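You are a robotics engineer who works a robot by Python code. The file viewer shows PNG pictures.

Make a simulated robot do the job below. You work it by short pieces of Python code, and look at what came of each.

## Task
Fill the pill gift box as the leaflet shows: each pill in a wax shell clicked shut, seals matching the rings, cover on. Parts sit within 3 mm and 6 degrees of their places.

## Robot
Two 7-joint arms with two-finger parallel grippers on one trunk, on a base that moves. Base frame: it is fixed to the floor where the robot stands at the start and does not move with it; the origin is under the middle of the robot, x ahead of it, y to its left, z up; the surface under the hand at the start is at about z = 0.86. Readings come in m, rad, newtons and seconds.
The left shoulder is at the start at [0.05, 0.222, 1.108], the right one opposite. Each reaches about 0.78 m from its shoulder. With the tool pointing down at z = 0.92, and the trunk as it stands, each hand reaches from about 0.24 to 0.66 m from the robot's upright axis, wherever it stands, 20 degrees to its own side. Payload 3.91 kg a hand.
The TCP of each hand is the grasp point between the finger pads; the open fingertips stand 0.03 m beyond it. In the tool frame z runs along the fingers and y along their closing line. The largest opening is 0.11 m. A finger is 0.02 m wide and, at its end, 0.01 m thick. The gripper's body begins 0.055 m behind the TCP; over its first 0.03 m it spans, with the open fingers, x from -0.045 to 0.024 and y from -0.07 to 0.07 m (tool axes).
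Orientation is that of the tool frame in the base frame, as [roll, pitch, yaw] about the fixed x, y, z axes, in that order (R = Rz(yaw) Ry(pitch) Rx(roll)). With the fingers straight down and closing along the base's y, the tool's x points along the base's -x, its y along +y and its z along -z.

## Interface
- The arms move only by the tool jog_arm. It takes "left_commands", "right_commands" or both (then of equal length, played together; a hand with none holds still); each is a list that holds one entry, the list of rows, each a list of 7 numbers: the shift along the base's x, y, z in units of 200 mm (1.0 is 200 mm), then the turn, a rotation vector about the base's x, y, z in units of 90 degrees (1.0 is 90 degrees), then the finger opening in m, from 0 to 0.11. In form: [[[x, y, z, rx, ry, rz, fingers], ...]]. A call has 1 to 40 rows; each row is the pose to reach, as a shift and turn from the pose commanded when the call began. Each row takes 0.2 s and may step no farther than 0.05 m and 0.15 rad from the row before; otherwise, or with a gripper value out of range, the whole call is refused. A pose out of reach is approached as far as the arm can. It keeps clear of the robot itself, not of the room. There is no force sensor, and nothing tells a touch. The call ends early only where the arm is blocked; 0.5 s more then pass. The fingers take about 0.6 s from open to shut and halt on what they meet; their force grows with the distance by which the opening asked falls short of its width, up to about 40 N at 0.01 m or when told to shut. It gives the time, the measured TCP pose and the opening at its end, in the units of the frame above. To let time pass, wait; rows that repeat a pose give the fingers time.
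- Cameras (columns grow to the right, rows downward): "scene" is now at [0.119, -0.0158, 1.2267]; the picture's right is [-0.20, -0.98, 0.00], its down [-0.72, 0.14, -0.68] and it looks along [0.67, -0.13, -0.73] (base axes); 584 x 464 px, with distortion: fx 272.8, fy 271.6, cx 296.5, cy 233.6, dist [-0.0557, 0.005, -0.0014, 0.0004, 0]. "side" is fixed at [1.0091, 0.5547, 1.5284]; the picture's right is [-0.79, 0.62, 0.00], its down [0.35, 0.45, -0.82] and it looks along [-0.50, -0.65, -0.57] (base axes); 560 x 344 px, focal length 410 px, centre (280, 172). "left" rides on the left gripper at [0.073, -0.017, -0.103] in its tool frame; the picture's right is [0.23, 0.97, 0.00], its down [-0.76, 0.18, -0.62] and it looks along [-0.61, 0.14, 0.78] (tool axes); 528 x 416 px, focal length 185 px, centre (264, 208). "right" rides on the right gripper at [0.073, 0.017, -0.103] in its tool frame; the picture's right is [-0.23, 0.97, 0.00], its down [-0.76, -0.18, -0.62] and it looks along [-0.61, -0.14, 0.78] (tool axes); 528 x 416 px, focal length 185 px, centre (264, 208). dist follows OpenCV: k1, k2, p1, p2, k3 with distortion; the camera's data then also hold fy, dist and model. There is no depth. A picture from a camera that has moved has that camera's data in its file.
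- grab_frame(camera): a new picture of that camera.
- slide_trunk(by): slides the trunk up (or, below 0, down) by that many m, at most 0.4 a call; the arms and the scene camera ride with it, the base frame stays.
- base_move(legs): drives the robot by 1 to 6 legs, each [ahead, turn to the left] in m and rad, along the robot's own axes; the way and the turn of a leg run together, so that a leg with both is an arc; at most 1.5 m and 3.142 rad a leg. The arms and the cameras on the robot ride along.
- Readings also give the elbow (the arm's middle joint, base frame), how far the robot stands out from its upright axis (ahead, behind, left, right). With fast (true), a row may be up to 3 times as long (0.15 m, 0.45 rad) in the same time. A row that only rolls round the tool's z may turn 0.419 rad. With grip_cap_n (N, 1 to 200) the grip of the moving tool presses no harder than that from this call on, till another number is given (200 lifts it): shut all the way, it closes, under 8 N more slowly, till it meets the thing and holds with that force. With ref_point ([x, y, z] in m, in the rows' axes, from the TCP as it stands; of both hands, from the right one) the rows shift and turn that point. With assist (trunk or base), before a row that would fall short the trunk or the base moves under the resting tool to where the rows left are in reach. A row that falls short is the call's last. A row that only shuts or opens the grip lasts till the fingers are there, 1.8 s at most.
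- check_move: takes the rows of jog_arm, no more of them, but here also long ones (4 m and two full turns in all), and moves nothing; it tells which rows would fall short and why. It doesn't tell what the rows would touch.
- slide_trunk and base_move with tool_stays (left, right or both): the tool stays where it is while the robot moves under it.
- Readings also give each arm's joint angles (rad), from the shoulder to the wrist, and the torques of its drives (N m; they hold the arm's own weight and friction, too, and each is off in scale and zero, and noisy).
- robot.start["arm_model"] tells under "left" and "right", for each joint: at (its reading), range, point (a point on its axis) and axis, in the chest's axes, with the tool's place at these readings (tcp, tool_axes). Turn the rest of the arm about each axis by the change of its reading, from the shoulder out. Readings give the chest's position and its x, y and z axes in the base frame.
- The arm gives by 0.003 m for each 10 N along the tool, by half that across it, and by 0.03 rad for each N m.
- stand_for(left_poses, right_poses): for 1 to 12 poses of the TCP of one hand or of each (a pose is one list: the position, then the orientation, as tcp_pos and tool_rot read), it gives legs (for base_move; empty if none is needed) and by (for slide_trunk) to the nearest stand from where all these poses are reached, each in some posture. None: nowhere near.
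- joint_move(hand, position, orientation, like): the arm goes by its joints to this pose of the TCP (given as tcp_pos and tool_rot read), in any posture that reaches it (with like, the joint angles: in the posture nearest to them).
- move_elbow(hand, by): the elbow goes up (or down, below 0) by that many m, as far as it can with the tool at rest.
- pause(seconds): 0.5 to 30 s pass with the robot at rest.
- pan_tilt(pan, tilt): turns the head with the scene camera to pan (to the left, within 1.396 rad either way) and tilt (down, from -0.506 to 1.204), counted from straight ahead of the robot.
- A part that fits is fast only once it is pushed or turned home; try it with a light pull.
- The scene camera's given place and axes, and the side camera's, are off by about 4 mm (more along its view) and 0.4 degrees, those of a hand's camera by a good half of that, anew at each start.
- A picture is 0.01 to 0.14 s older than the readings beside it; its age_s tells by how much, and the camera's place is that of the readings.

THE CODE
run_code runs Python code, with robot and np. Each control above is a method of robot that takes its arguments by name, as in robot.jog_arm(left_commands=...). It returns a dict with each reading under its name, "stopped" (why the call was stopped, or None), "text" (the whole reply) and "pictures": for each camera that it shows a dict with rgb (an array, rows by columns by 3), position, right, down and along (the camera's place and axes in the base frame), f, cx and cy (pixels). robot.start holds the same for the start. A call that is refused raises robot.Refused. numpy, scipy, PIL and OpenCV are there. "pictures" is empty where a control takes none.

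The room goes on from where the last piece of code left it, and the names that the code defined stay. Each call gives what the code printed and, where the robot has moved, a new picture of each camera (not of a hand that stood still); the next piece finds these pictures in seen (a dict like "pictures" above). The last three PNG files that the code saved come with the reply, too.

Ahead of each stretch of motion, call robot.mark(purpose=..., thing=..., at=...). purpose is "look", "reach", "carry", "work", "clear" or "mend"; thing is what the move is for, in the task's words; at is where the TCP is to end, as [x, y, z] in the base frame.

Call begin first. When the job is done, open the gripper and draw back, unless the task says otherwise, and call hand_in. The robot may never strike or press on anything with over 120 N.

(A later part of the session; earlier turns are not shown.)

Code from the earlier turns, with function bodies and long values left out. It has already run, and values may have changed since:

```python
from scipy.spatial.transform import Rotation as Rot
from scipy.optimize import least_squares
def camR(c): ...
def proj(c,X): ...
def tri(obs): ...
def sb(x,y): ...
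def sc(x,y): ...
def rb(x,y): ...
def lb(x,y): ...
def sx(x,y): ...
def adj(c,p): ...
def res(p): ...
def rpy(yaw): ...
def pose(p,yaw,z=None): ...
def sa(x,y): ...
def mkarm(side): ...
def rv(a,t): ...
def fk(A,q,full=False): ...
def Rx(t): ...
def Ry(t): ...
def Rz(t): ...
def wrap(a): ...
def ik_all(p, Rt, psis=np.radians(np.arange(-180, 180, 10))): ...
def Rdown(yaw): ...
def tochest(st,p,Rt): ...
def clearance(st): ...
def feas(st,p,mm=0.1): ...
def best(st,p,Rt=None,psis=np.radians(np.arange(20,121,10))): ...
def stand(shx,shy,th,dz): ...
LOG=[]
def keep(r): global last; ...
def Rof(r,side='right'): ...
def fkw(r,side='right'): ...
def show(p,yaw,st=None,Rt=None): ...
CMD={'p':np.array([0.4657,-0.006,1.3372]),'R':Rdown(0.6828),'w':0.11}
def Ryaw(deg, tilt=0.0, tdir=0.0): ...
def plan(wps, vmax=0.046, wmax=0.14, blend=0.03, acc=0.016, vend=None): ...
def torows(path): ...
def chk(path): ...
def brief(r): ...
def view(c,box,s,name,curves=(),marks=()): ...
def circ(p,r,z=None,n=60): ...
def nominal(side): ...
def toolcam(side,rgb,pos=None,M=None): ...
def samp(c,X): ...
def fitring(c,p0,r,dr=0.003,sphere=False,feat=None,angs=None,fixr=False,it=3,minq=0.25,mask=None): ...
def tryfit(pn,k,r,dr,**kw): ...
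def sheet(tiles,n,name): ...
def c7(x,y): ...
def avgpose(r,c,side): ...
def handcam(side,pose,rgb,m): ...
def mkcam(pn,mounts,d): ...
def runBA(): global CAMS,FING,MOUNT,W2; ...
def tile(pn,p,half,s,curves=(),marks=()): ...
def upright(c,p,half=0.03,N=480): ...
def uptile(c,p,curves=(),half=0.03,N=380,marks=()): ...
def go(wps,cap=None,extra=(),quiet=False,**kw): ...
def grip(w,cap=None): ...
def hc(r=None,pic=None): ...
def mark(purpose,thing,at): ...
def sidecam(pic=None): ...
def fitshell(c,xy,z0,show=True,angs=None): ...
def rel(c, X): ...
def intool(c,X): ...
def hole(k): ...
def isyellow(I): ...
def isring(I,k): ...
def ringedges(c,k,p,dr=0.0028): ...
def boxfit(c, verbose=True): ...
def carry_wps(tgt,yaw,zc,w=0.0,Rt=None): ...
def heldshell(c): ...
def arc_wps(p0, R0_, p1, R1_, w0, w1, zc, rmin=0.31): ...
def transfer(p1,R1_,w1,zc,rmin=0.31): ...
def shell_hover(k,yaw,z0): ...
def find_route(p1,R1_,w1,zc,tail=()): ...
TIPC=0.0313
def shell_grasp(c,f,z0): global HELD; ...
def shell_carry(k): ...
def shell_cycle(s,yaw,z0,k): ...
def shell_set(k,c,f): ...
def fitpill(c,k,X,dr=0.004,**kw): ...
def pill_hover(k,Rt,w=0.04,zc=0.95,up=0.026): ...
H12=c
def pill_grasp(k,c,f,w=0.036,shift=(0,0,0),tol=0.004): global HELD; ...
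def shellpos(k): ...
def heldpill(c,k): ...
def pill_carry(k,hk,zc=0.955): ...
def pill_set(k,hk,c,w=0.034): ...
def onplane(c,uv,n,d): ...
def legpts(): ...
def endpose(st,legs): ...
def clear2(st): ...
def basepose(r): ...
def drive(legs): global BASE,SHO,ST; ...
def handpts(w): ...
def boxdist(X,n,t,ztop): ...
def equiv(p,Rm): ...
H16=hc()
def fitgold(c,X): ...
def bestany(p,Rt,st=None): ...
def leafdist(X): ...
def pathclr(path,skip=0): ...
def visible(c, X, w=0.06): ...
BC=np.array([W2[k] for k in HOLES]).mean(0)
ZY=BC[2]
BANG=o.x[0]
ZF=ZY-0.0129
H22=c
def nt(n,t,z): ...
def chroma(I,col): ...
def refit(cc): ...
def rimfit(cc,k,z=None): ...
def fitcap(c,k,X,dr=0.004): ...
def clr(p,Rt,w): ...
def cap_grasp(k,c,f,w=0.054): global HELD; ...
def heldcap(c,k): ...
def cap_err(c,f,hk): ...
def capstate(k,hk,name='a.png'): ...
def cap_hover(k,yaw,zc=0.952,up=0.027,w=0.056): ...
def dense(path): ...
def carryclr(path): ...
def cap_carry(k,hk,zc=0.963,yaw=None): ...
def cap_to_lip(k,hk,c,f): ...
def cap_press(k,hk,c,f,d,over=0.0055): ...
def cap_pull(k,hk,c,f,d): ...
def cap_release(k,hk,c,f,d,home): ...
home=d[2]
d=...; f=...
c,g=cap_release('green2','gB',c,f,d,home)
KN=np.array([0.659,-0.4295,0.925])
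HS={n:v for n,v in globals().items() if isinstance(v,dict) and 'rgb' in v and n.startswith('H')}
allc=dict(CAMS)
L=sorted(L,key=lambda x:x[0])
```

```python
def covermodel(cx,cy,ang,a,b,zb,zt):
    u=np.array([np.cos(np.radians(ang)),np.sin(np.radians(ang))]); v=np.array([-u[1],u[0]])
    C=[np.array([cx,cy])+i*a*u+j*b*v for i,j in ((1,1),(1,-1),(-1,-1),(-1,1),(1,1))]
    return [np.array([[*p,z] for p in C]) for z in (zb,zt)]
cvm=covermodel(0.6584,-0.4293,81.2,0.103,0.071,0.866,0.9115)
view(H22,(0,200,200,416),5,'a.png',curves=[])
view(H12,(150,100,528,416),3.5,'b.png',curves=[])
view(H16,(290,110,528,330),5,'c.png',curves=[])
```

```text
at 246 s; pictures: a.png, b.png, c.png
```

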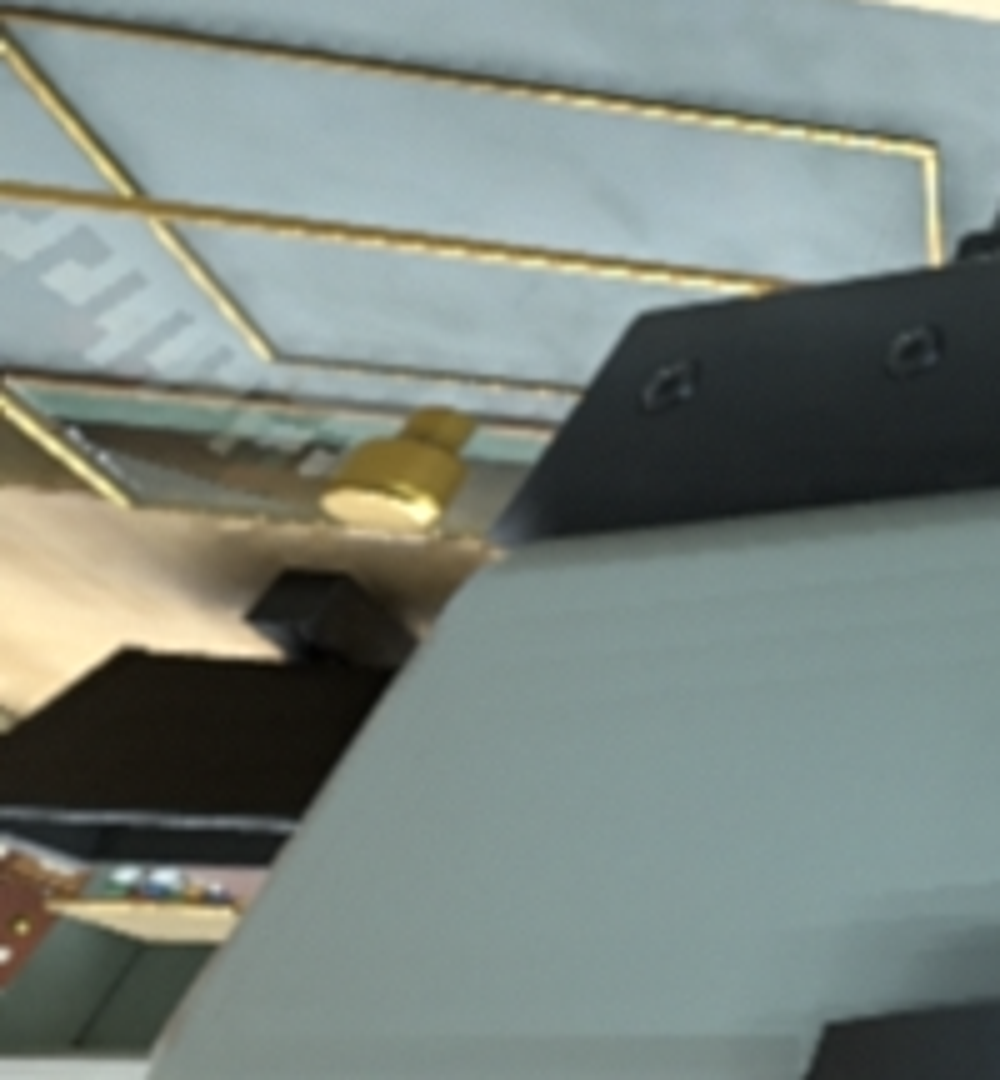

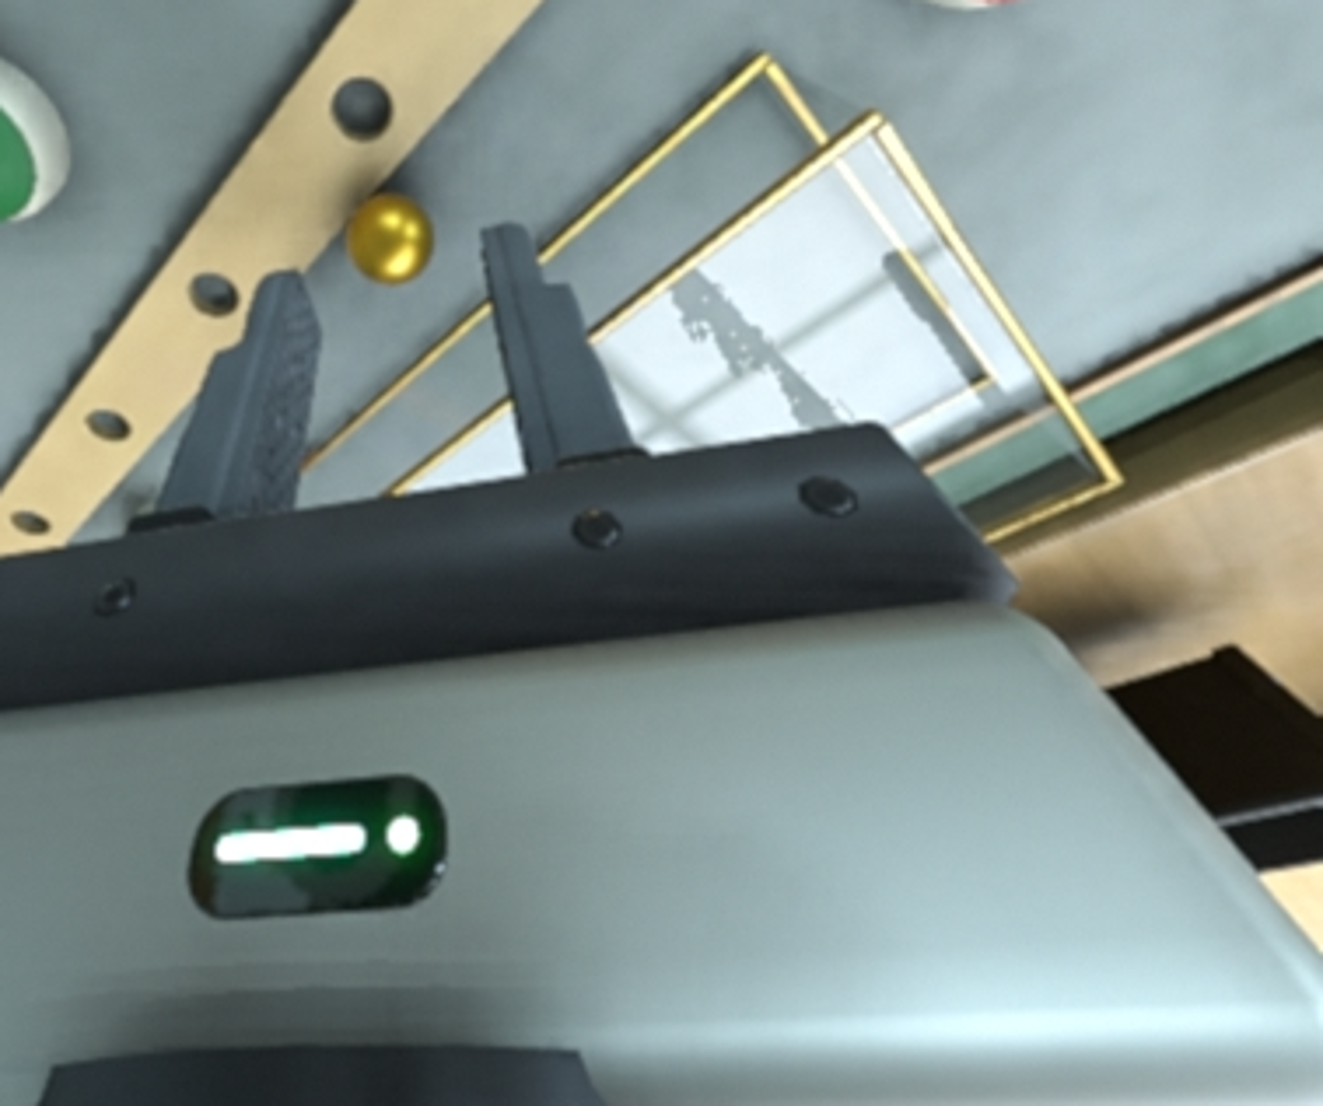

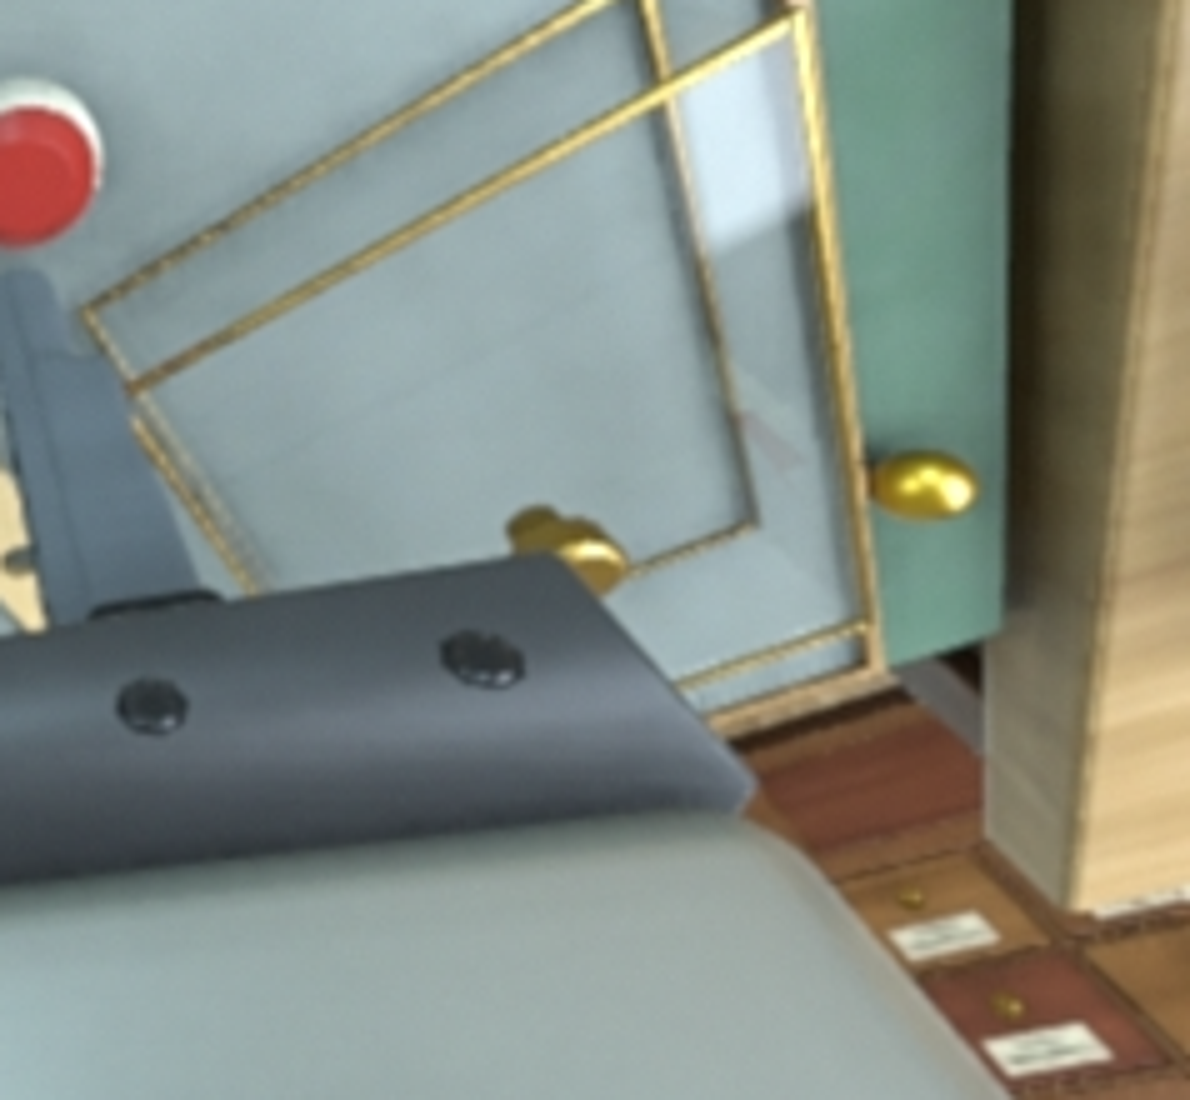

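```python
from scipy.ndimage import gaussian_filter1d, map_coordinates
def cov_edges(P,Rm,a,b,h,m=0.0):
    # P: centre of bottom trim plane, Rm: cover axes; returns 8 segments (4 bottom, 4 top)
    C=[(1,1),(1,-1),(-1,-1),(-1,1),(1,1)]; S=[]
    for z in (0,h):
        for i in range(4):
            S.append((P+Rm@np.array([C[i][0]*a,C[i][1]*b,z]),P+Rm@np.array([C[i+1][0]*a,C[i+1][1]*b,z])))
    return S
def goldness(c):
    im=c['rgb'].astype(float); return (im[...,0]+im[...,1])/2-im[...,2]
def ridgepts(c,S,win=4.0,step=0.004,thr=22,G=None):
    G=goldness(c) if G is None else G; H,W=G.shape; out=[]
    UVs=[]
    for (A,B) in S:
        t=np.linspace(0,1,60)[:,None]; X=A+(B-A)*t; ok=((X-c['position'])@c['along'])>0.01; UVs.append(proj(c,X[ok]) if ok.any() else np.zeros((0,2)))
    for i,(A,B) in enumerate(S):
        L=np.linalg.norm(B-A); 
        for s in np.arange(0.008,L-0.008,step):
            X=A+(B-A)*s/L
            if (X-c['position'])@c['along']<0.02: continue
            uv,u2=proj(c,[X,X+(B-A)/L*0.001]); 
            if not(6<uv[0]<W-6 and 6<uv[1]<H-6): continue
            t=(u2-uv)/np.linalg.norm(u2-uv); n=np.array([-t[1],t[0]])
            dist=np.linalg.norm(X-c['position']); hw=0.0017*c['f']/((X-c['position'])@c['along'])*1.0
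            w=win+hw+1.5
            if any(len(U) and np.linalg.norm(U-uv,axis=1).min()<w+hw+1 for j,U in enumerate(UVs) if j!=i): continue
            o=np.arange(-w,w+0.01,0.25); pts=uv+o[:,None,None]*n+np.array([-1,0,1])[None,:,None]*t-0.5
            pr=map_coordinates(G,[pts[...,1],pts[...,0]],order=1,mode='nearest').mean(1)
            k=pr.argmax()
            if k<5 or k>len(o)-6: continue
            l0=pr[:k].min(); r0=pr[k:].min()
            if pr[k]-max(l0,r0)<thr or abs(l0-r0)>0.5*(pr[k]-min(l0,r0)): continue
            kl=k
            while pr[kl]>(l0+pr[k])/2: kl-=1
            kr=k
            while pr[kr]>(r0+pr[k])/2: kr+=1
            ol=np.interp((l0+pr[k])/2,[pr[kl],pr[kl+1]],[o[kl],o[kl+1]]); orr=np.interp((r0+pr[k])/2,[pr[kr],pr[kr-1]],[o[kr],o[kr-1]])
            if orr-ol>3.2*hw+2.5: continue
            out.append((i,*(uv+n*(ol+orr)/2),(orr-ol)*(X-c['position'])@c['along']/c['f']))
    return np.array(out).reshape(-1,4)
def segres(c,S,pts):
    r=np.zeros(len(pts))
    for i,(A,B) in enumerate(S):
        m=pts[:,0]==i
        if not m.any(): continue
        n=np.cross(A-c['position'],B-c['position']); nc=camR(c)@n
        r[m]=(nc[0]*(pts[m,1]-c['cx'])+nc[1]*(pts[m,2]-c['cy'])+nc[2]*c['f'])/np.hypot(nc[0],nc[1])
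    return r
def Rz_(deg): return Rot.from_euler('z',deg,degrees=True).as_matrix()
def repose(c,d):
    p0,Rt=c['pose']; cc=handcam('right',(p0+d[:3],Rot.from_rotvec(d[3:]).as_matrix()@Rt),c['rgb'],MOUNT['right']); cc['pose']=(p0+d[:3],Rot.from_rotvec(d[3:]).as_matrix()@Rt); return cc
x0=np.array([0.6584,-0.4293,0.8665,81.2,0.103,0.071,0.045])
mkS=lambda x: cov_edges(x[:3],Rz_(x[3]),*x[4:7])
use=[]
for k,cc in HS.items():
    if 'pose' not in cc: print(k,'nopose'); continue
    pts=ridgepts(cc,mkS(x0))
    if len(pts)>25: use.append(k); print(k,len(pts),np.bincount(pts[:,0].astype(int),minlength=8),np.round(np.median(np.abs(segres(cc,mkS(x0),pts))),2),np.round(np.median(pts[:,3])*1000,2))
```

```text
H3 36 [ 0  0 12  0  0  0 10 14] 0.33 6.27
H4 33 [ 0  0 12  0  0  0  8 13] 0.62 6.25
H9 71 [ 0 22  1 27  0  0  0 21] 0.28 4.65
H12 113 [16  0  0 40 29  4  0 24] 1.85 3.67
H15 126 [31 28 10  1 26 28  2  0] 0.68 5.24
H16 136 [30 24  7  0 27 38 10  0] 0.2 4.68
H17 51 [ 0 33  0  0  9  9  0  0] 0.52 3.94
H18 43 [ 1 16  0  0 12 14  0  0] 0.72 3.6
H19 41 [ 1 15  0  0 12 13  0  0] 0.45 3.62
H22 101 [ 8  5 14 45  0  0  1 28] 0.36 4.25
H28 73 [ 0  0 14 17  0  0 19 23] 0.18 5.01
H37 98 [ 0  0 17 38  0  0 13 30] 0.43 3.0
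H39 53 [23  4  0  1 17  8  0  0] 0.25 3.75
H41 85 [23 24  4  8 13  0  6  7] 0.09 4.38
H43 95 [ 0  0 20 33  0  0 16 26] 0.52 3.69
at 246 s; pictures: none, as the robot has not moved
```

```python
x=x0.copy(); D=np.zeros((len(use),6))
sig=np.array([0.001,0.001,0.0008,0.002,0.002,0.003])
for it in range(3):
    PT=[ridgepts(repose(HS[k],D[i]),mkS(x),win=4 if it==0 else 2.5) for i,k in enumerate(use)]
    def fn(z):
        S=mkS(z[:7]); r=[segres(repose(HS[k],z[7+6*i:13+6*i]),S,PT[i])/0.4 for i,k in enumerate(use)]
        return np.concatenate(r+[(z[7:].reshape(-1,6)/sig).ravel()])
    o=least_squares(fn,np.r_[x,D.ravel()],loss='soft_l1',x_scale=np.r_[1e-3,1e-3,1e-3,.3,1e-3,1e-3,1e-3,np.ones(D.size)*1e-3]); x=o.x[:7]; D=o.x[7:].reshape(-1,6)
    print(np.round(x,5),np.median(np.abs(o.fun))*0.4)
print(np.round(np.sqrt(np.diag(np.linalg.inv(o.jac.T@o.jac)))[:7]*1000,2))
for k,dd in zip(use,D): print(k,np.round(dd*1000,1))
CV=x.copy(); RP={k:repose(HS[k],dd) for k,dd in zip(use,D)}
def knobcurves(x,y,z0,z1,z2,r=0.011,rs=0.0065): return [circ(np.array([x,y,z0]),rs),circ(np.array([x,y,z1]),r),circ(np.array([x,y,z2]),r)]
sheet([uptile(RP[k],KN,half=0.02,N=480,curves=knobcurves(CV[0],CV[1],0.9125,0.9235,0.9355)) for k in ('H22','H41','H16','H15','H28')],3,'a.png')
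```

```text
[ 0.6594 -0.4294  0.866  81.2384  0.1032  0.0713  0.0449] 0.07734210376248302
[ 0.6594 -0.4291  0.866  81.2381  0.1032  0.0713  0.0449] 0.07951914789920467
[ 0.6594 -0.4291  0.866  81.2384  0.1032  0.0713  0.0449] 0.08027624629246577
[ 0.34  0.46  0.39 68.21  0.22  0.15  0.08]
H3 [ 0.9 -0.8 -0.4  0.7  1.   3.1]
H4 [ 0.8 -0.6 -0.6  1.2  0.6  2.3]
H9 [-1.3  0.6  0.8  0.1  0.1  1.9]
H12 [-0.3  0.2 -0.1  2.3  2.3  7.3]
H15 [ 0.2  0.4 -0.7  0.6 -0.1  0.9]
H16 [-0.5 -0.3 -0.9 -0.4 -4.4  2. ]
H17 [-0.2 -0.1  0.  -0.3 -0.5 -1.1]
H18 [ 0.  -0.6  0.8  0.1  0.7 -2. ]
H19 [-0.1 -1.1  0.1 -0.5  0.5 -1.2]
H22 [-1.   0.6  0.9  1.6  1.7  0.9]
H28 [ 0.2 -0.2  0.1  0.1  3.2  2.6]
H37 [ 0.1  0.1  0.  -0.3 -0.1 -3.6]
H39 [ 0.9  0.2 -0.7  1.5  0.3  1.7]
H41 [ 0.2  0.2 -0.   0.8 -0.4  2.8]
H43 [-0.1  2.4  2.4  1.6  8.5 -6.2]
at 246 s; pictures: a.png
```

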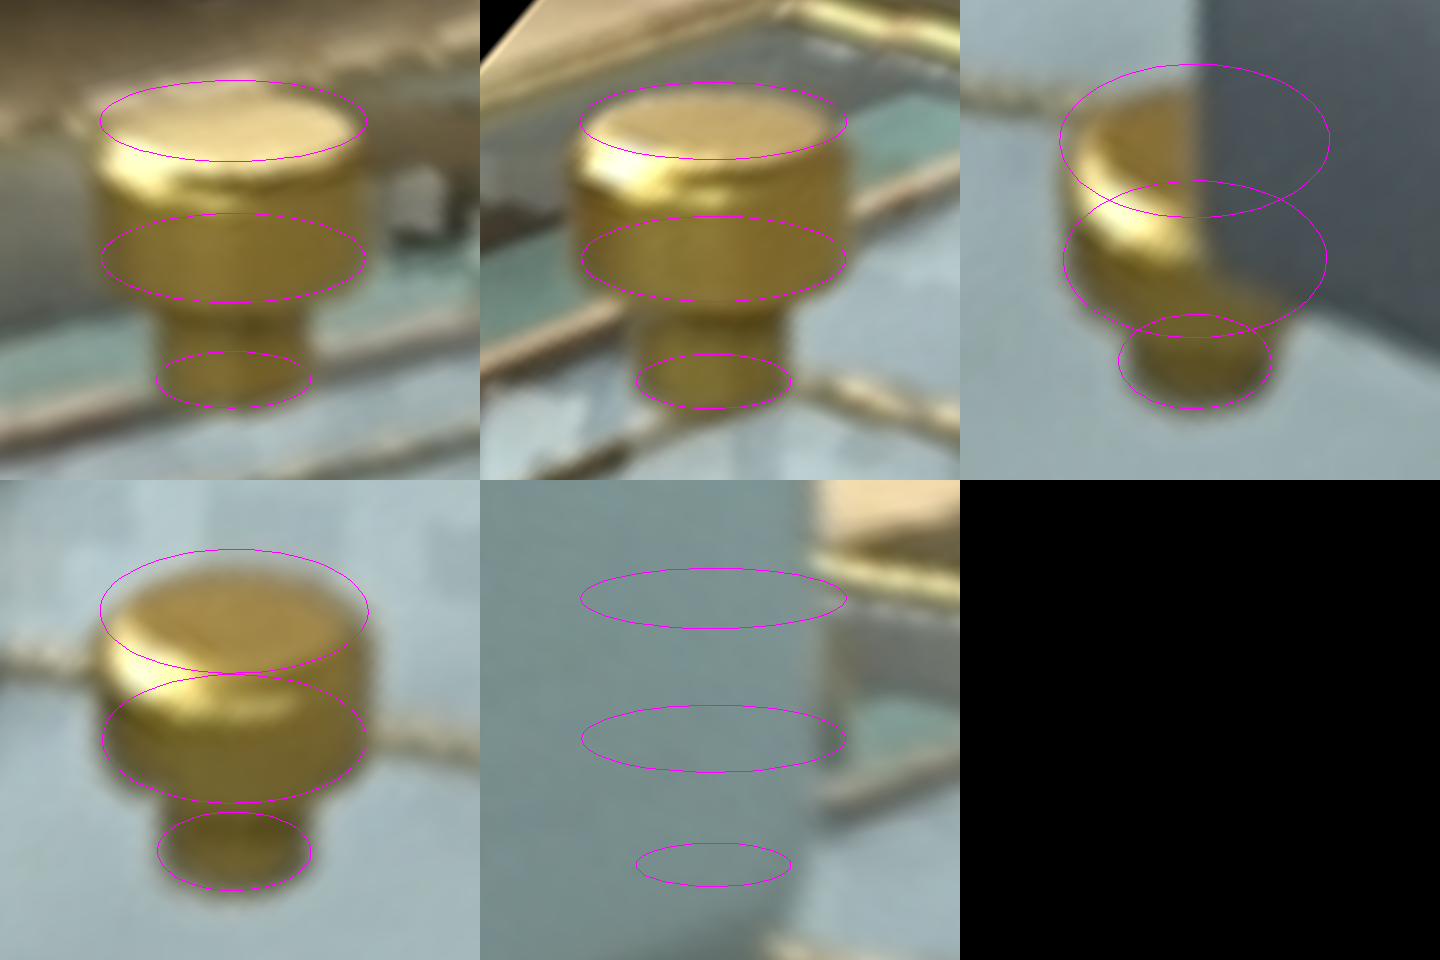

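```python
BX={}
for k,cc in HS.items():
    if np.linalg.norm(cc['pose'][0][:2]-BC[:2])<0.13:
        try: BX[k]=boxfit(cc,False)
        except Exception as e: print(k,'fail',e)
BX['now']=c
print({k:np.round(v['pose'][0],3).tolist() for k,v in BX.items()})
def yel(c):
    im=c['rgb'].astype(float); return im[...,1]-im[...,2]
def insert_pts(c,x,win=3.5):
    # top edges of the insert that are seen from inside (yellow against the dark red plate)
    G=yel(c); H,W=G.shape; S=cov_edges(np.r_[x[:2],ZY],Rz_(x[2]),x[3],x[4],0)[:4]; out=[]
    for i,(A,B) in enumerate(S):
        L=np.linalg.norm(B-A); m=(A+B)/2-np.r_[x[:2],ZY]; m/=np.linalg.norm(m)
        if (c['position']-A)@m>0.002: continue
        for s in np.arange(0.006,L-0.006,0.003):
            X=A+(B-A)*s/L
            if (X-c['position'])@c['along']<0.02: continue
            uv,u2,u3=proj(c,[X,X+(B-A)/L*0.001,X+m*0.001])
            if not(6<uv[0]<W-6 and 6<uv[1]<H-6): continue
            t=(u2-uv)/np.linalg.norm(u2-uv); n=np.array([-t[1],t[0]]); n*=np.sign(n@(u3-uv))
            o=np.arange(-win,win+.01,0.25); pts=uv+o[:,None,None]*n+np.array([-1,0,1])[None,:,None]*t-0.5
            rgb=np.stack([map_coordinates(c['rgb'][...,j].astype(float),[pts[...,1],pts[...,0]],order=1,mode='nearest').mean(1) for j in range(3)],1)
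            a,b=rgb[:3].mean(0),rgb[-3:].mean(0)
            if not(a[1]-a[2]>35 and a[0]>a[1] and b[0]>b[1]+5 and b[1]-b[2]<15 and a[1]>b[1]+25): continue
            pr=rgb[:,1]; g=-np.gradient(gaussian_filter1d(pr,2)); k=g.argmax()
            if k<3 or k>len(o)-4: continue
            oo=o[k]+0.25*0.5*(g[k-1]-g[k+1])/(g[k-1]-2*g[k]+g[k+1])
            out.append((i,*(uv+n*oo),0))
    return np.array(out).reshape(-1,4)
xi=np.array([*BC[:2],BANG,0.1005,0.0685])
mkI=lambda x: cov_edges(np.r_[x[:2],ZY],Rz_(x[2]),x[3],x[4],0)[:4]
for it in range(2):
    PI={k:insert_pts(cc,xi) for k,cc in BX.items()}
    o=least_squares(lambda z: np.concatenate([segres(BX[k],mkI(z),PI[k]) for k in BX])/0.4,xi,loss='soft_l1',x_scale=[1e-3,1e-3,.3,1e-3,1e-3]); xi=o.x
    print(np.round(xi,5),np.median(np.abs(o.fun))*0.4,len(o.fun))
for k in BX:
    r=segres(BX[k],mkI(xi),PI[k]); print(k,[ (int((PI[k][:,0]==i).sum()), round(float(np.median(r[PI[k][:,0]==i])),2)) if (PI[k][:,0]==i).sum()>3 else None for i in range(4)])
```

```text
{'H5': [0.616, 0.19, 0.937], 'H6': [0.615, 0.189, 0.916], 'H7': [0.615, 0.189, 0.916], 'H8': [0.615, 0.189, 0.916], 'H10': [0.575, 0.243, 0.936], 'H11': [0.578, 0.242, 0.916], 'H13': [0.577, 0.239, 0.936], 'H14': [0.572, 0.241, 0.928], 'H20': [0.561, 0.154, 0.939], 'H21': [0.562, 0.153, 0.928], 'H23': [0.613, 0.188, 0.938], 'H24': [0.613, 0.189, 0.929], 'H26': [0.472, 0.167, 0.938], 'H27': [0.472, 0.168, 0.928], 'H29': [0.523, 0.203, 0.939], 'H30': [0.523, 0.204, 0.928], 'H32': [0.508, 0.116, 0.937], 'H33': [0.509, 0.115, 0.928], 'H35': [0.525, 0.206, 0.935], 'Hhome': [0.526, 0.204, 0.925], 'Hpull': [0.526, 0.204, 0.928], 'H36': [0.526, 0.204, 0.925], 'H38': [0.511, 0.115, 0.935], 'H40': [0.577, 0.24, 0.935], 'H42': [0.561, 0.152, 0.934], 'H44': [0.613, 0.19, 0.935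], 'H46': [0.472, 0.169, 0.935], 'now': [0.473, 0.167, 0.926]}
[0.5435 0.1779 1.4572 0.1002 0.068 ] 0.9154296638263727 65
[0.5439 0.1786 1.8027 0.0998 0.0671] 1.1093577809325392 79
H5 [None, None, None, None]
H6 [None, None, None, None]
H7 [None, None, None, None]
H8 [None, None, None, None]
H10 [None, None, None, None]
H11 [None, None, None, None]
H13 [None, None, None, None]
H14 [None, None, None, None]
H20 [None, None, None, None]
H21 [None, None, None, None]
H23 [None, None, None, None]
H24 [None, None, None, None]
H26 [None, None, None, None]
H27 [None, None, None, None]
H29 [None, None, None, None]
H30 [None, None, None, None]
H32 [None, None, None, None]
H33 [None, None, None, None]
H35 [None, None, None, None]
Hhome [None, None, None, None]
Hpull [None, None, None, None]
H36 [None, None, None, None]
H38 [None, None, None, None]
H40 [None, None, None, None]
H42 [(4, 0.41), None, None, None]
H44 [None, None, None, None]
H46 [None, None, None, None]
now [None, None, None, None]
at 246 s; pictures: none, as the robot has not moved
```

```python
print(BANG,BC)
BD=np.degrees(BANG)
xi=np.array([*BC[:2],BD,0.1005,0.0685])
for it in range(2):
    PI={k:insert_pts(cc,xi) for k,cc in BX.items()}
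    o=least_squares(lambda z: np.concatenate([segres(BX[k],mkI(z),PI[k]) for k in BX])/0.4,xi,loss='soft_l1',x_scale=[1e-3,1e-3,.3,1e-3,1e-3]); xi=o.x
    print(np.round(xi,5),np.median(np.abs(o.fun))*0.4,len(o.fun))
for k in BX:
    r=segres(BX[k],mkI(xi),PI[k]); print(k,[ (int((PI[k][:,0]==i).sum()), round(float(np.median(r[PI[k][:,0]==i])),2)) if (PI[k][:,0]==i).sum()>3 else None for i in range(4)])
def rect(cx,cy,ang,a,b,z): return covermodel(cx,cy,ang,a,b,z,z)[0]
cur=[rect(*xi,ZY),rect(*xi,ZF),rect(*xi[:3],0.1032,0.0713,ZF+0.001)]
view(BX['H46'],(160,60,440,250),5,'a.png',curves=cur)
view(BX['H44'],(100,0,440,270),4,'b.png',curves=cur)
view(BX['H42'],(100,0,440,270),4,'c.png')
```

```text
0.6180709170475992 [0.5431 0.178  0.8845]
[ 0.5431  0.178  35.3925  0.1001  0.0681] 0.0757331525303556 1119
[ 0.5431  0.1779 35.3954  0.1001  0.0682] 0.07453995198687842 1202
H5 [(26, -0.06), (18, -0.19), None, (20, -0.04)]
H6 [(26, 0.06), None, None, (18, 0.18)]
H7 [(26, 0.03), None, None, (18, 0.15)]
H8 [(30, 0.0), None, None, (18, 0.12)]
H10 [(28, -0.15), None, None, None]
H11 [(15, -0.16), None, None, None]
H13 [(23, -0.16), None, None, None]
H14 [(22, -0.11), None, None, None]
H20 [(37, 0.11), None, None, (42, -0.07)]
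H21 [(36, 0.12), None, None, (39, -0.07)]
H23 [(27, -0.07), (13, -0.04), None, (21, -0.11)]
H24 [(29, -0.08), None, None, (20, -0.04)]
H26 [None, None, None, None]
H27 [None, None, None, None]
H29 [None, None, (42, -0.05), None]
H30 [None, None, (42, -0.01), None]
H32 [None, None, None, (63, -0.05)]
H33 [None, None, None, (58, 0.05)]
H35 [None, None, (42, -0.04), None]
Hhome [None, None, (42, 0.04), None]
Hpull [None, None, (42, 0.03), None]
H36 [None, None, (42, 0.02), None]
H38 [None, (29, 0.05), None, (30, -0.04)]
H40 [None, None, None, None]
H42 [(21, -0.02), (53, 0.02), None, (51, 0.03)]
H44 [None, (31, -0.08), None, (62, -0.03)]
H46 [None, None, None, None]
now [None, None, None, None]
at 246 s; pictures: a.png, b.png, c.png
```

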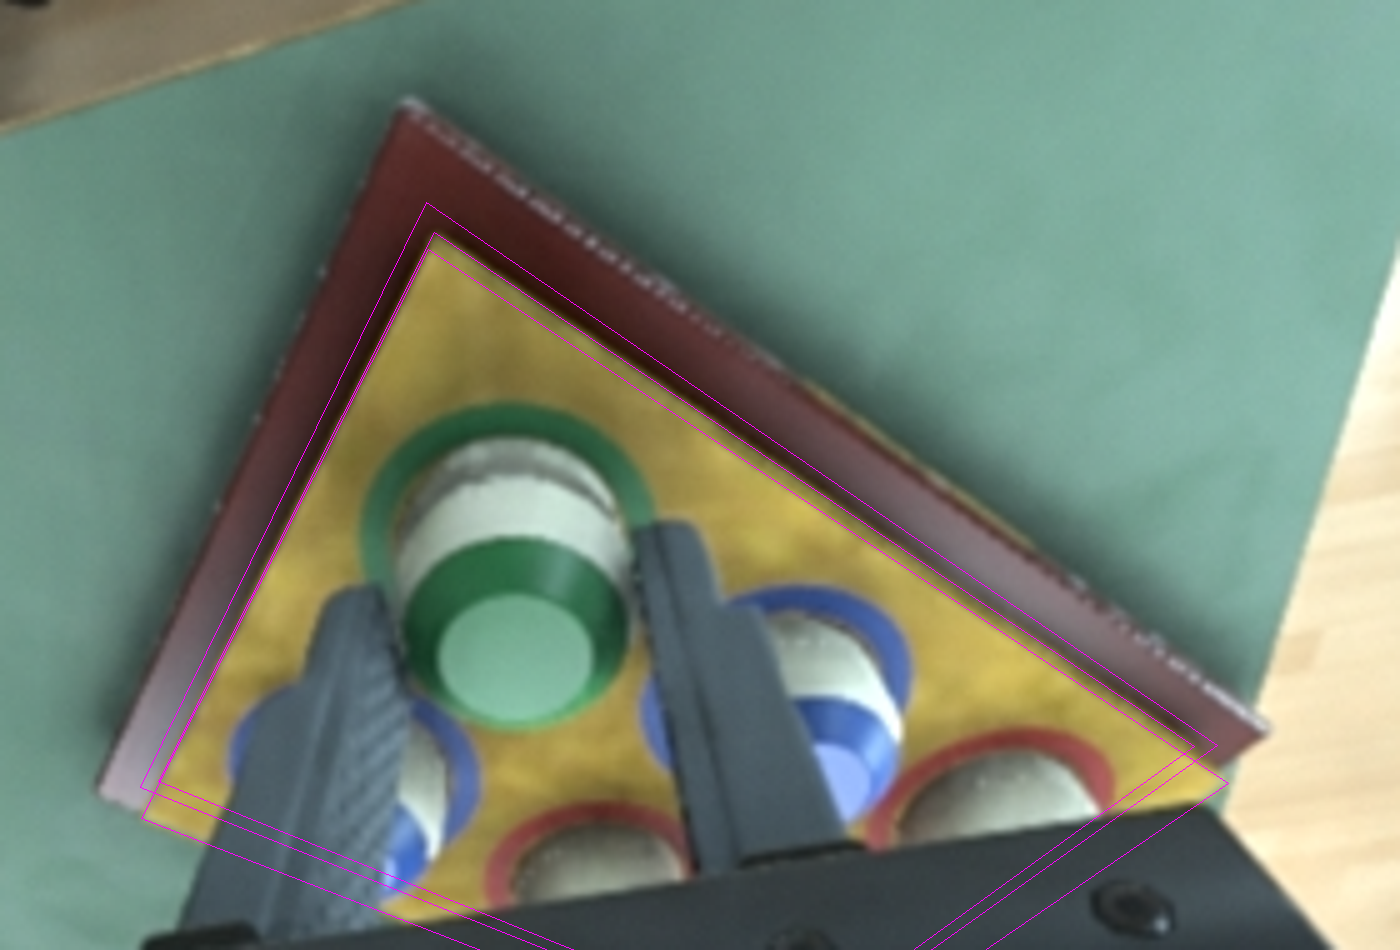

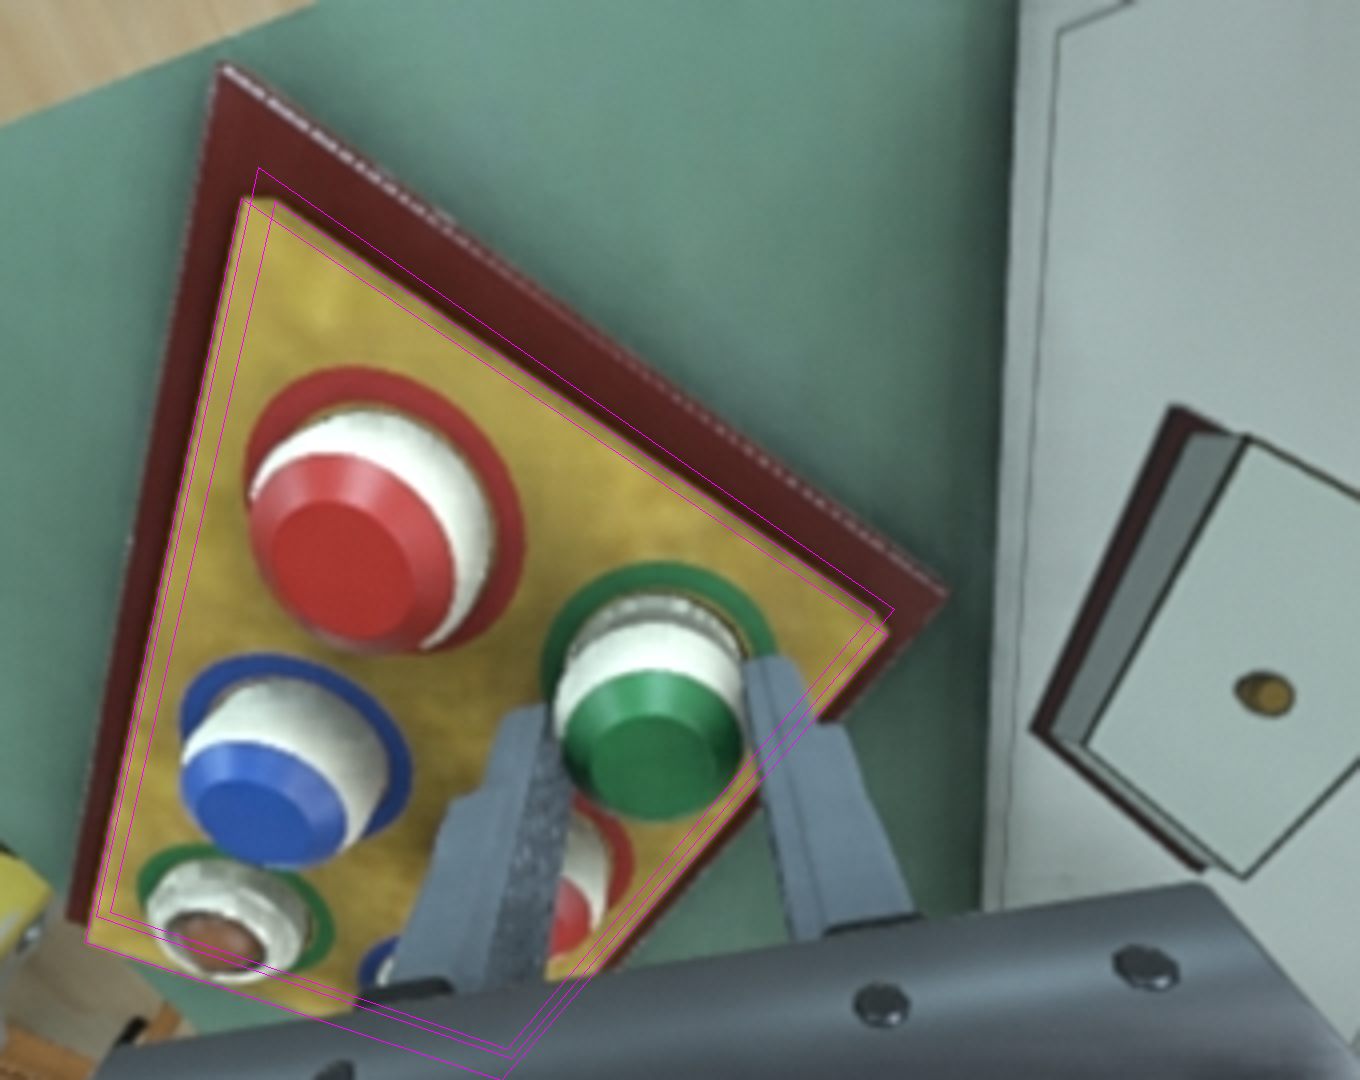

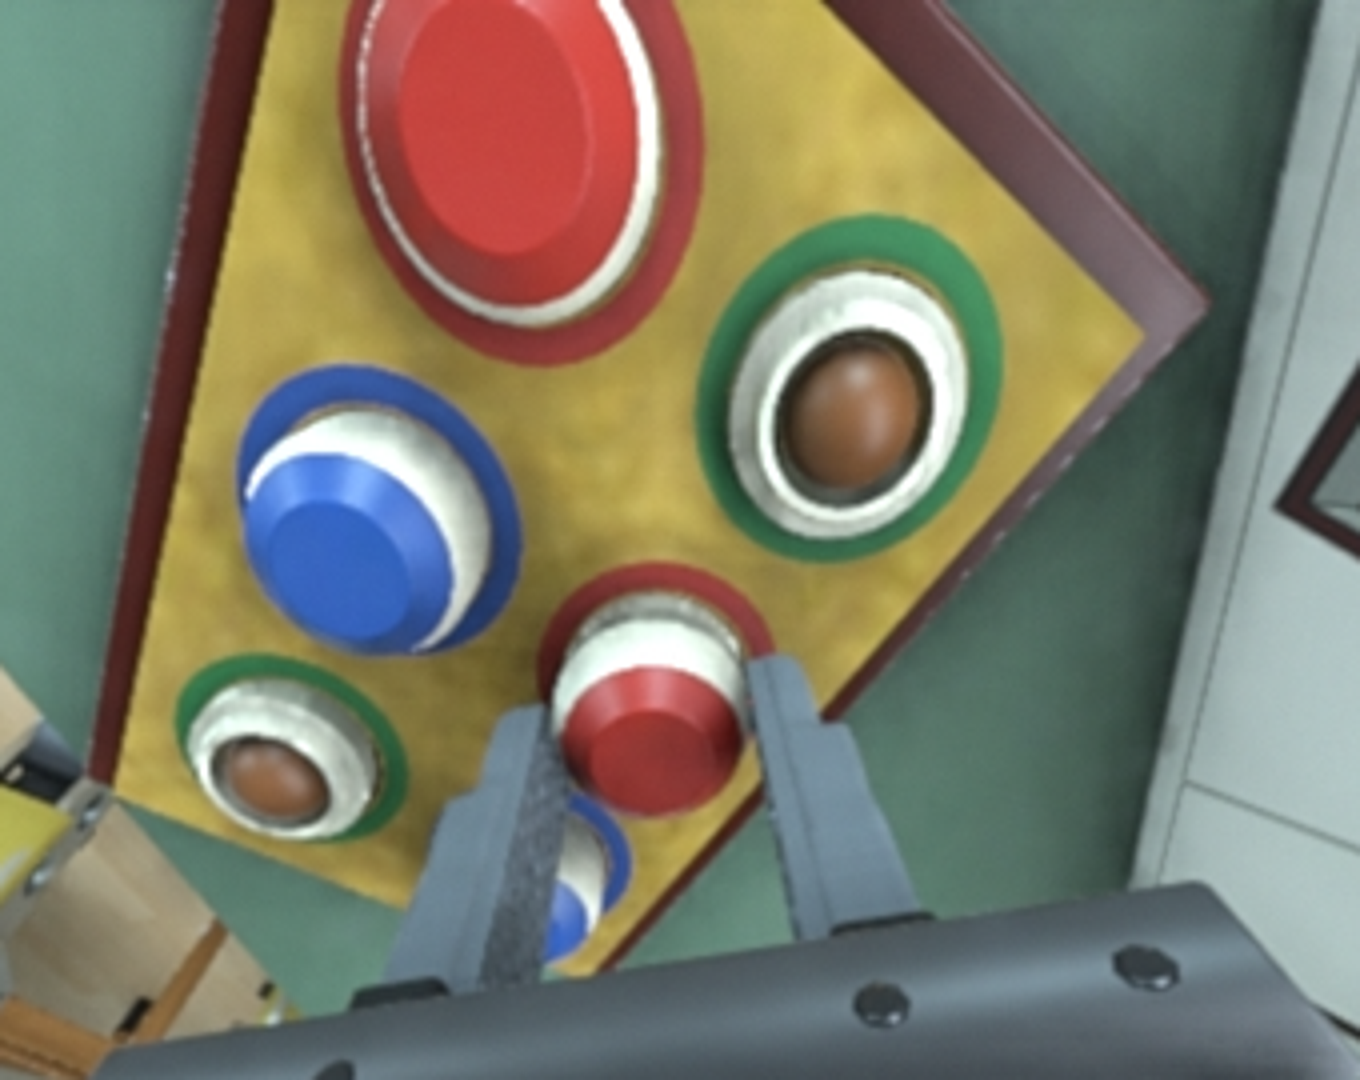

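```python
ZG=0.917+TIPC
KP=np.r_[CV[:2],ZG]
TURN=BD-CV[3]; print(TURN)
for yw in (-9,-20,-30,-40,-50):
    R1=Ryaw(yw); R2=Ryaw(yw+TURN)
    up=CMD['p'].copy(); up[2]=0.99
    a=[(up,CMD['R'],0.054),(np.array([0.56,-0.12,1.0]),Ryaw((yw-9.5)/2),0.05),(KP+[0,0,0.05],R1,0.046),(KP,R1,0.046)]
    b=[(KP+[0,0,0.07],R1,0.046),(np.array([0.53,-0.15,1.02]),Ryaw(yw+TURN/2),0.046),(np.r_[BC[:2],1.02],R2,0.046),(np.r_[BC[:2],0.955],R2,0.046)]
    p1=plan(a); p2=plan(a+b,vmax=0.1,wmax=0.3,acc=0.05)
    print(yw,len(p1),chk(p1)[:300]); print('   ',len(p2),chk(p2)[:300])
```

```text
-45.82554405886263
-9 19 every row is in reach
    17 every row is in reach
-20 19 every row is in reach
    17 every row is in reach
-30 19 every row is in reach
    17 every row is in reach
-40 19 every row is in reach
    17 every row is in reach
-50 19 every row is in reach
    17 every row is in reach
at 246 s; pictures: scene, side
```

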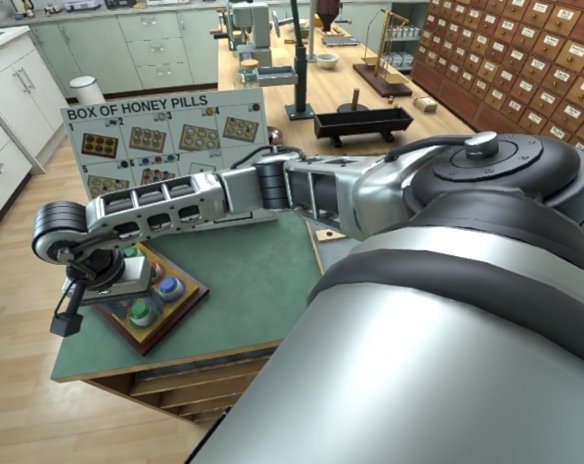

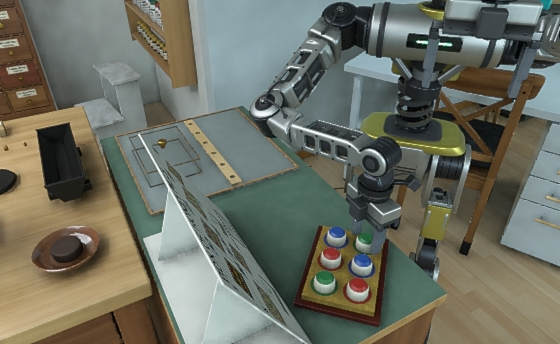

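```python
am=robot.start['arm_model']['right']
try: print([j['range'] for j in am['joints']])
except Exception as e: print(am)
for r in LOG[-90:]:
    if 'right_tcp_pos' in r and r['right_tcp_pos'][1]<-0.2:
        Rm=Rof(r); yw=np.degrees(np.arctan2(Rm[1,1],Rm[0,1]))-90
        print(r['clock'],np.round(r['right_tcp_pos'],3),round(yw,1),r['right_joint angles'],np.round(r['chest position'],2))
for yw in (5,15,25):
    R1=Ryaw(yw); up=CMD['p'].copy(); up[2]=0.99
    a=[(up,CMD['R'],0.054),(np.array([0.56,-0.12,1.0]),Ryaw((yw-9.5)/2),0.05),(KP+[0,0,0.05],R1,0.046),(KP,R1,0.046)]
    print(yw,chk(plan(a))[:300])
```

```text
{'at': [-0.24784, 2.3274, 0.74927, 1.62176, -0.78767, 1.8401, -2.59077], 'range': [[-1.15192, 2.96706], [-0.40143, 2.56563], [-2.56563, 2.56563], [0.03491, 2.51327], [-2.86234, 2.86234], [-2.00713, 2.00713], [-3.00197, 3.00197]], 'point': [[0.05, -0.1578, 0.0], [0.05, -0.2222, 0.0], [0.065, -0.2872, 0.0594], [0.1167, -0.4293, 0.204], [0.1967, -0.3969, 0.2422], [0.3576, -0.2982, 0.2943], [0.3576, -0.2982, 0.2393]], 'axis': [[0.0, -1.0, 0.0], [-0.9695, 0.0, 0.2452], [0.1683, -0.7272, 0.6654], [-0.5297, 0.5026, 0.6832], [0.8216, 0.504, 0.2663], [-0.5229, 0.8524, 0.0002], [0.0001, 0.0003, -1.0]], 'slides': [False, False, False, False, False, False, False], 'tcp': [0.3576, -0.2981, 0.1043], 'tool_axes': [[-1.0, 0.0005, -0.0001], [0.0005, 1.0, 0.0003], [0.0001, 0.0003, -1.0]]}
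88.9 [ 0.556 -0.397  0.928] -45.1 [0.531, 1.902, -1.391, 1.424, -1.035, 0.848, -2.327] [ 0.   -0.    1.23]
90.2 [ 0.553 -0.398  0.902] -45.1 [0.522, 1.848, -1.438, 1.389, -1.021, 0.784, -2.339] [ 0.   -0.    1.23]
91.5 [ 0.553 -0.399  0.902] -45.2 [0.52, 1.847, -1.435, 1.391, -1.025, 0.787, -2.335] [ 0.   -0.    1.23]
110.7 [ 0.377 -0.494  1.001] -157.7 [0.412, 1.847, -0.754, 1.976, -1.452, 1.175, -0.169] [ 0.08 -0.02  1.23]
113.0 [ 0.594 -0.24   1.002] -122.8 [0.412, 1.847, -0.754, 1.976, -1.452, 1.175, -0.169] [ 0.08 -0.02  1.23]
116.5 [ 0.747 -0.556  0.924] -193.2 [0.527, 1.538, -1.257, 0.663, -0.89, 0.677, -0.244] [ 0.08 -0.02  1.23]
117.6 [ 0.746 -0.551  0.894] -193.3 [0.489, 1.464, -1.267, 0.599, -0.831, 0.637, -0.291] [ 0.08 -0.02  1.23]
119.0 [ 0.746 -0.551  0.895] -193.3 [0.489, 1.466, -1.267, 0.602, -0.833, 0.637, -0.288] [ 0.08 -0.02  1.23]
128.4 [ 0.508 -0.225  0.929] 16.9 [0.607, 1.824, -1.213, 2.253, -1.794, 0.983, -2.292] [ 0.08 -0.02  1.23]
129.3 [ 0.51  -0.224  0.903] 16.8 [0.571, 1.763, -1.25, 2.206, -1.864, 0.939, -2.26] [ 0.08 -0.02  1.23]
130.5 [ 0.51  -0.224  0.903] 17.2 [0.569, 1.763, -1.248, 2.206, -1.864, 0.939, -2.269] [ 0.08 -0.02  1.23]
168.4 [ 0.434 -0.565  0.925] -79.9 [0.946, 2.248, -2.018, 1.55, -0.953, 0.717, -2.225] [ 0.08 -0.02  1.23]
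169.5 [ 0.432 -0.566  0.898] -79.9 [1.005, 2.19, -2.112, 1.504, -0.944, 0.665, -2.239] [ 0.08 -0.02  1.23]
170.3 [ 0.432 -0.566  0.898] -79.9 [1.005, 2.189, -2.112, 1.504, -0.944, 0.665, -2.239] [ 0.08 -0.02  1.23]
184.7 [ 0.552 -0.556  0.926] -166.9 [0.721, 1.946, -1.747, 1.236, -0.784, 0.836, -0.682] [ 0.08 -0.02  1.23]
185.6 [ 0.554 -0.556  0.899] -166.8 [0.742, 1.876, -1.824, 1.185, -0.735, 0.789, -0.716] [ 0.08 -0.02  1.23]
186.6 [ 0.554 -0.556  0.899] -166.8 [0.742, 1.878, -1.822, 1.185, -0.735, 0.789, -0.714] [ 0.08 -0.02  1.23]
198.0 [ 0.62  -0.272  0.927] -99.3 [0.634, 1.682, -1.115, 1.77, -1.576, 1.087, -0.691] [ 0.08 -0.02  1.23]
198.8 [ 0.619 -0.27   0.9  ] -99.3 [0.6, 1.635, -1.143, 1.737, -1.611, 1.031, -0.675] [ 0.08 -0.02  1.23]
200.0 [ 0.619 -0.27   0.9  ] -99.3 [0.6, 1.635, -1.143, 1.737, -1.611, 1.031, -0.675] [ 0.08 -0.02  1.23]
210.6 [ 0.478 -0.233  0.927] -99.4 [0.565, 1.897, -1.267, 2.344, -1.862, 0.902, -0.204] [ 0.08 -0.02  1.23]
211.5 [ 0.478 -0.234  0.899] -99.4 [0.531, 1.826, -1.309, 2.295, -1.953, 0.866, -0.155] [ 0.08 -0.02  1.23]
212.6 [ 0.478 -0.234  0.899] -99.4 [0.531, 1.826, -1.311, 2.295, -1.953, 0.866, -0.154] [ 0.08 -0.02  1.23]
223.5 [ 0.453 -0.432  0.926] -99.4 [0.721, 2.236, -1.775, 2.009, -1.349, 0.565, -1.211] [ 0.08 -0.02  1.23]
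224.7 [ 0.454 -0.431  0.899] -99.5 [0.731, 2.159, -1.838, 1.967, -1.401, 0.506, -1.162] [ 0.08 -0.02  1.23]
225.9 [ 0.454 -0.432  0.899] -99.5 [0.731, 2.159, -1.838, 1.969, -1.401, 0.506, -1.162] [ 0.08 -0.02  1.23]
237.3 [ 0.383 -0.312  0.922] -16.9 [0.442, 2.192, -1.674, 2.484, -2.269, 0.469, -1.552] [ 0.08 -0.02  1.23]
238.4 [ 0.384 -0.312  0.899] -16.9 [0.499, 2.096, -1.744, 2.435, -2.361, 0.506, -1.475] [ 0.08 -0.02  1.23]
239.2 [ 0.384 -0.312  0.899] -16.9 [0.501, 2.096, -1.744, 2.435, -2.363, 0.506, -1.473] [ 0.08 -0.02  1.23]
5 right hand would fall short: row 17, 18, 19 (row 17: joint 7 at its end (1 is at the shoulder); short by 0.027 m and 0.017 rad; another posture of the arm reaches the last pose; with assist the robot looks for a place from which the rows are in reach)
15 right hand would fall short: row 16, 17, 18, 19 (row 16: joint 7 at its end (1 is at the shoulder); short by 0.039 m and 0.017 rad; another posture of the arm reaches the last pose; with assist the robot looks for a place from which the rows are in reach)
25 right hand would fall short: row 15, 16, 17, 18, 19 (row 15: joint 7 at its end (1 is at the shoulder); short by 0.031 m and 0.035 rad; another posture of the arm reaches the last pose; with assist the robot looks for a place from which the rows are in reach)
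at 246 s; pictures: scene, side
```

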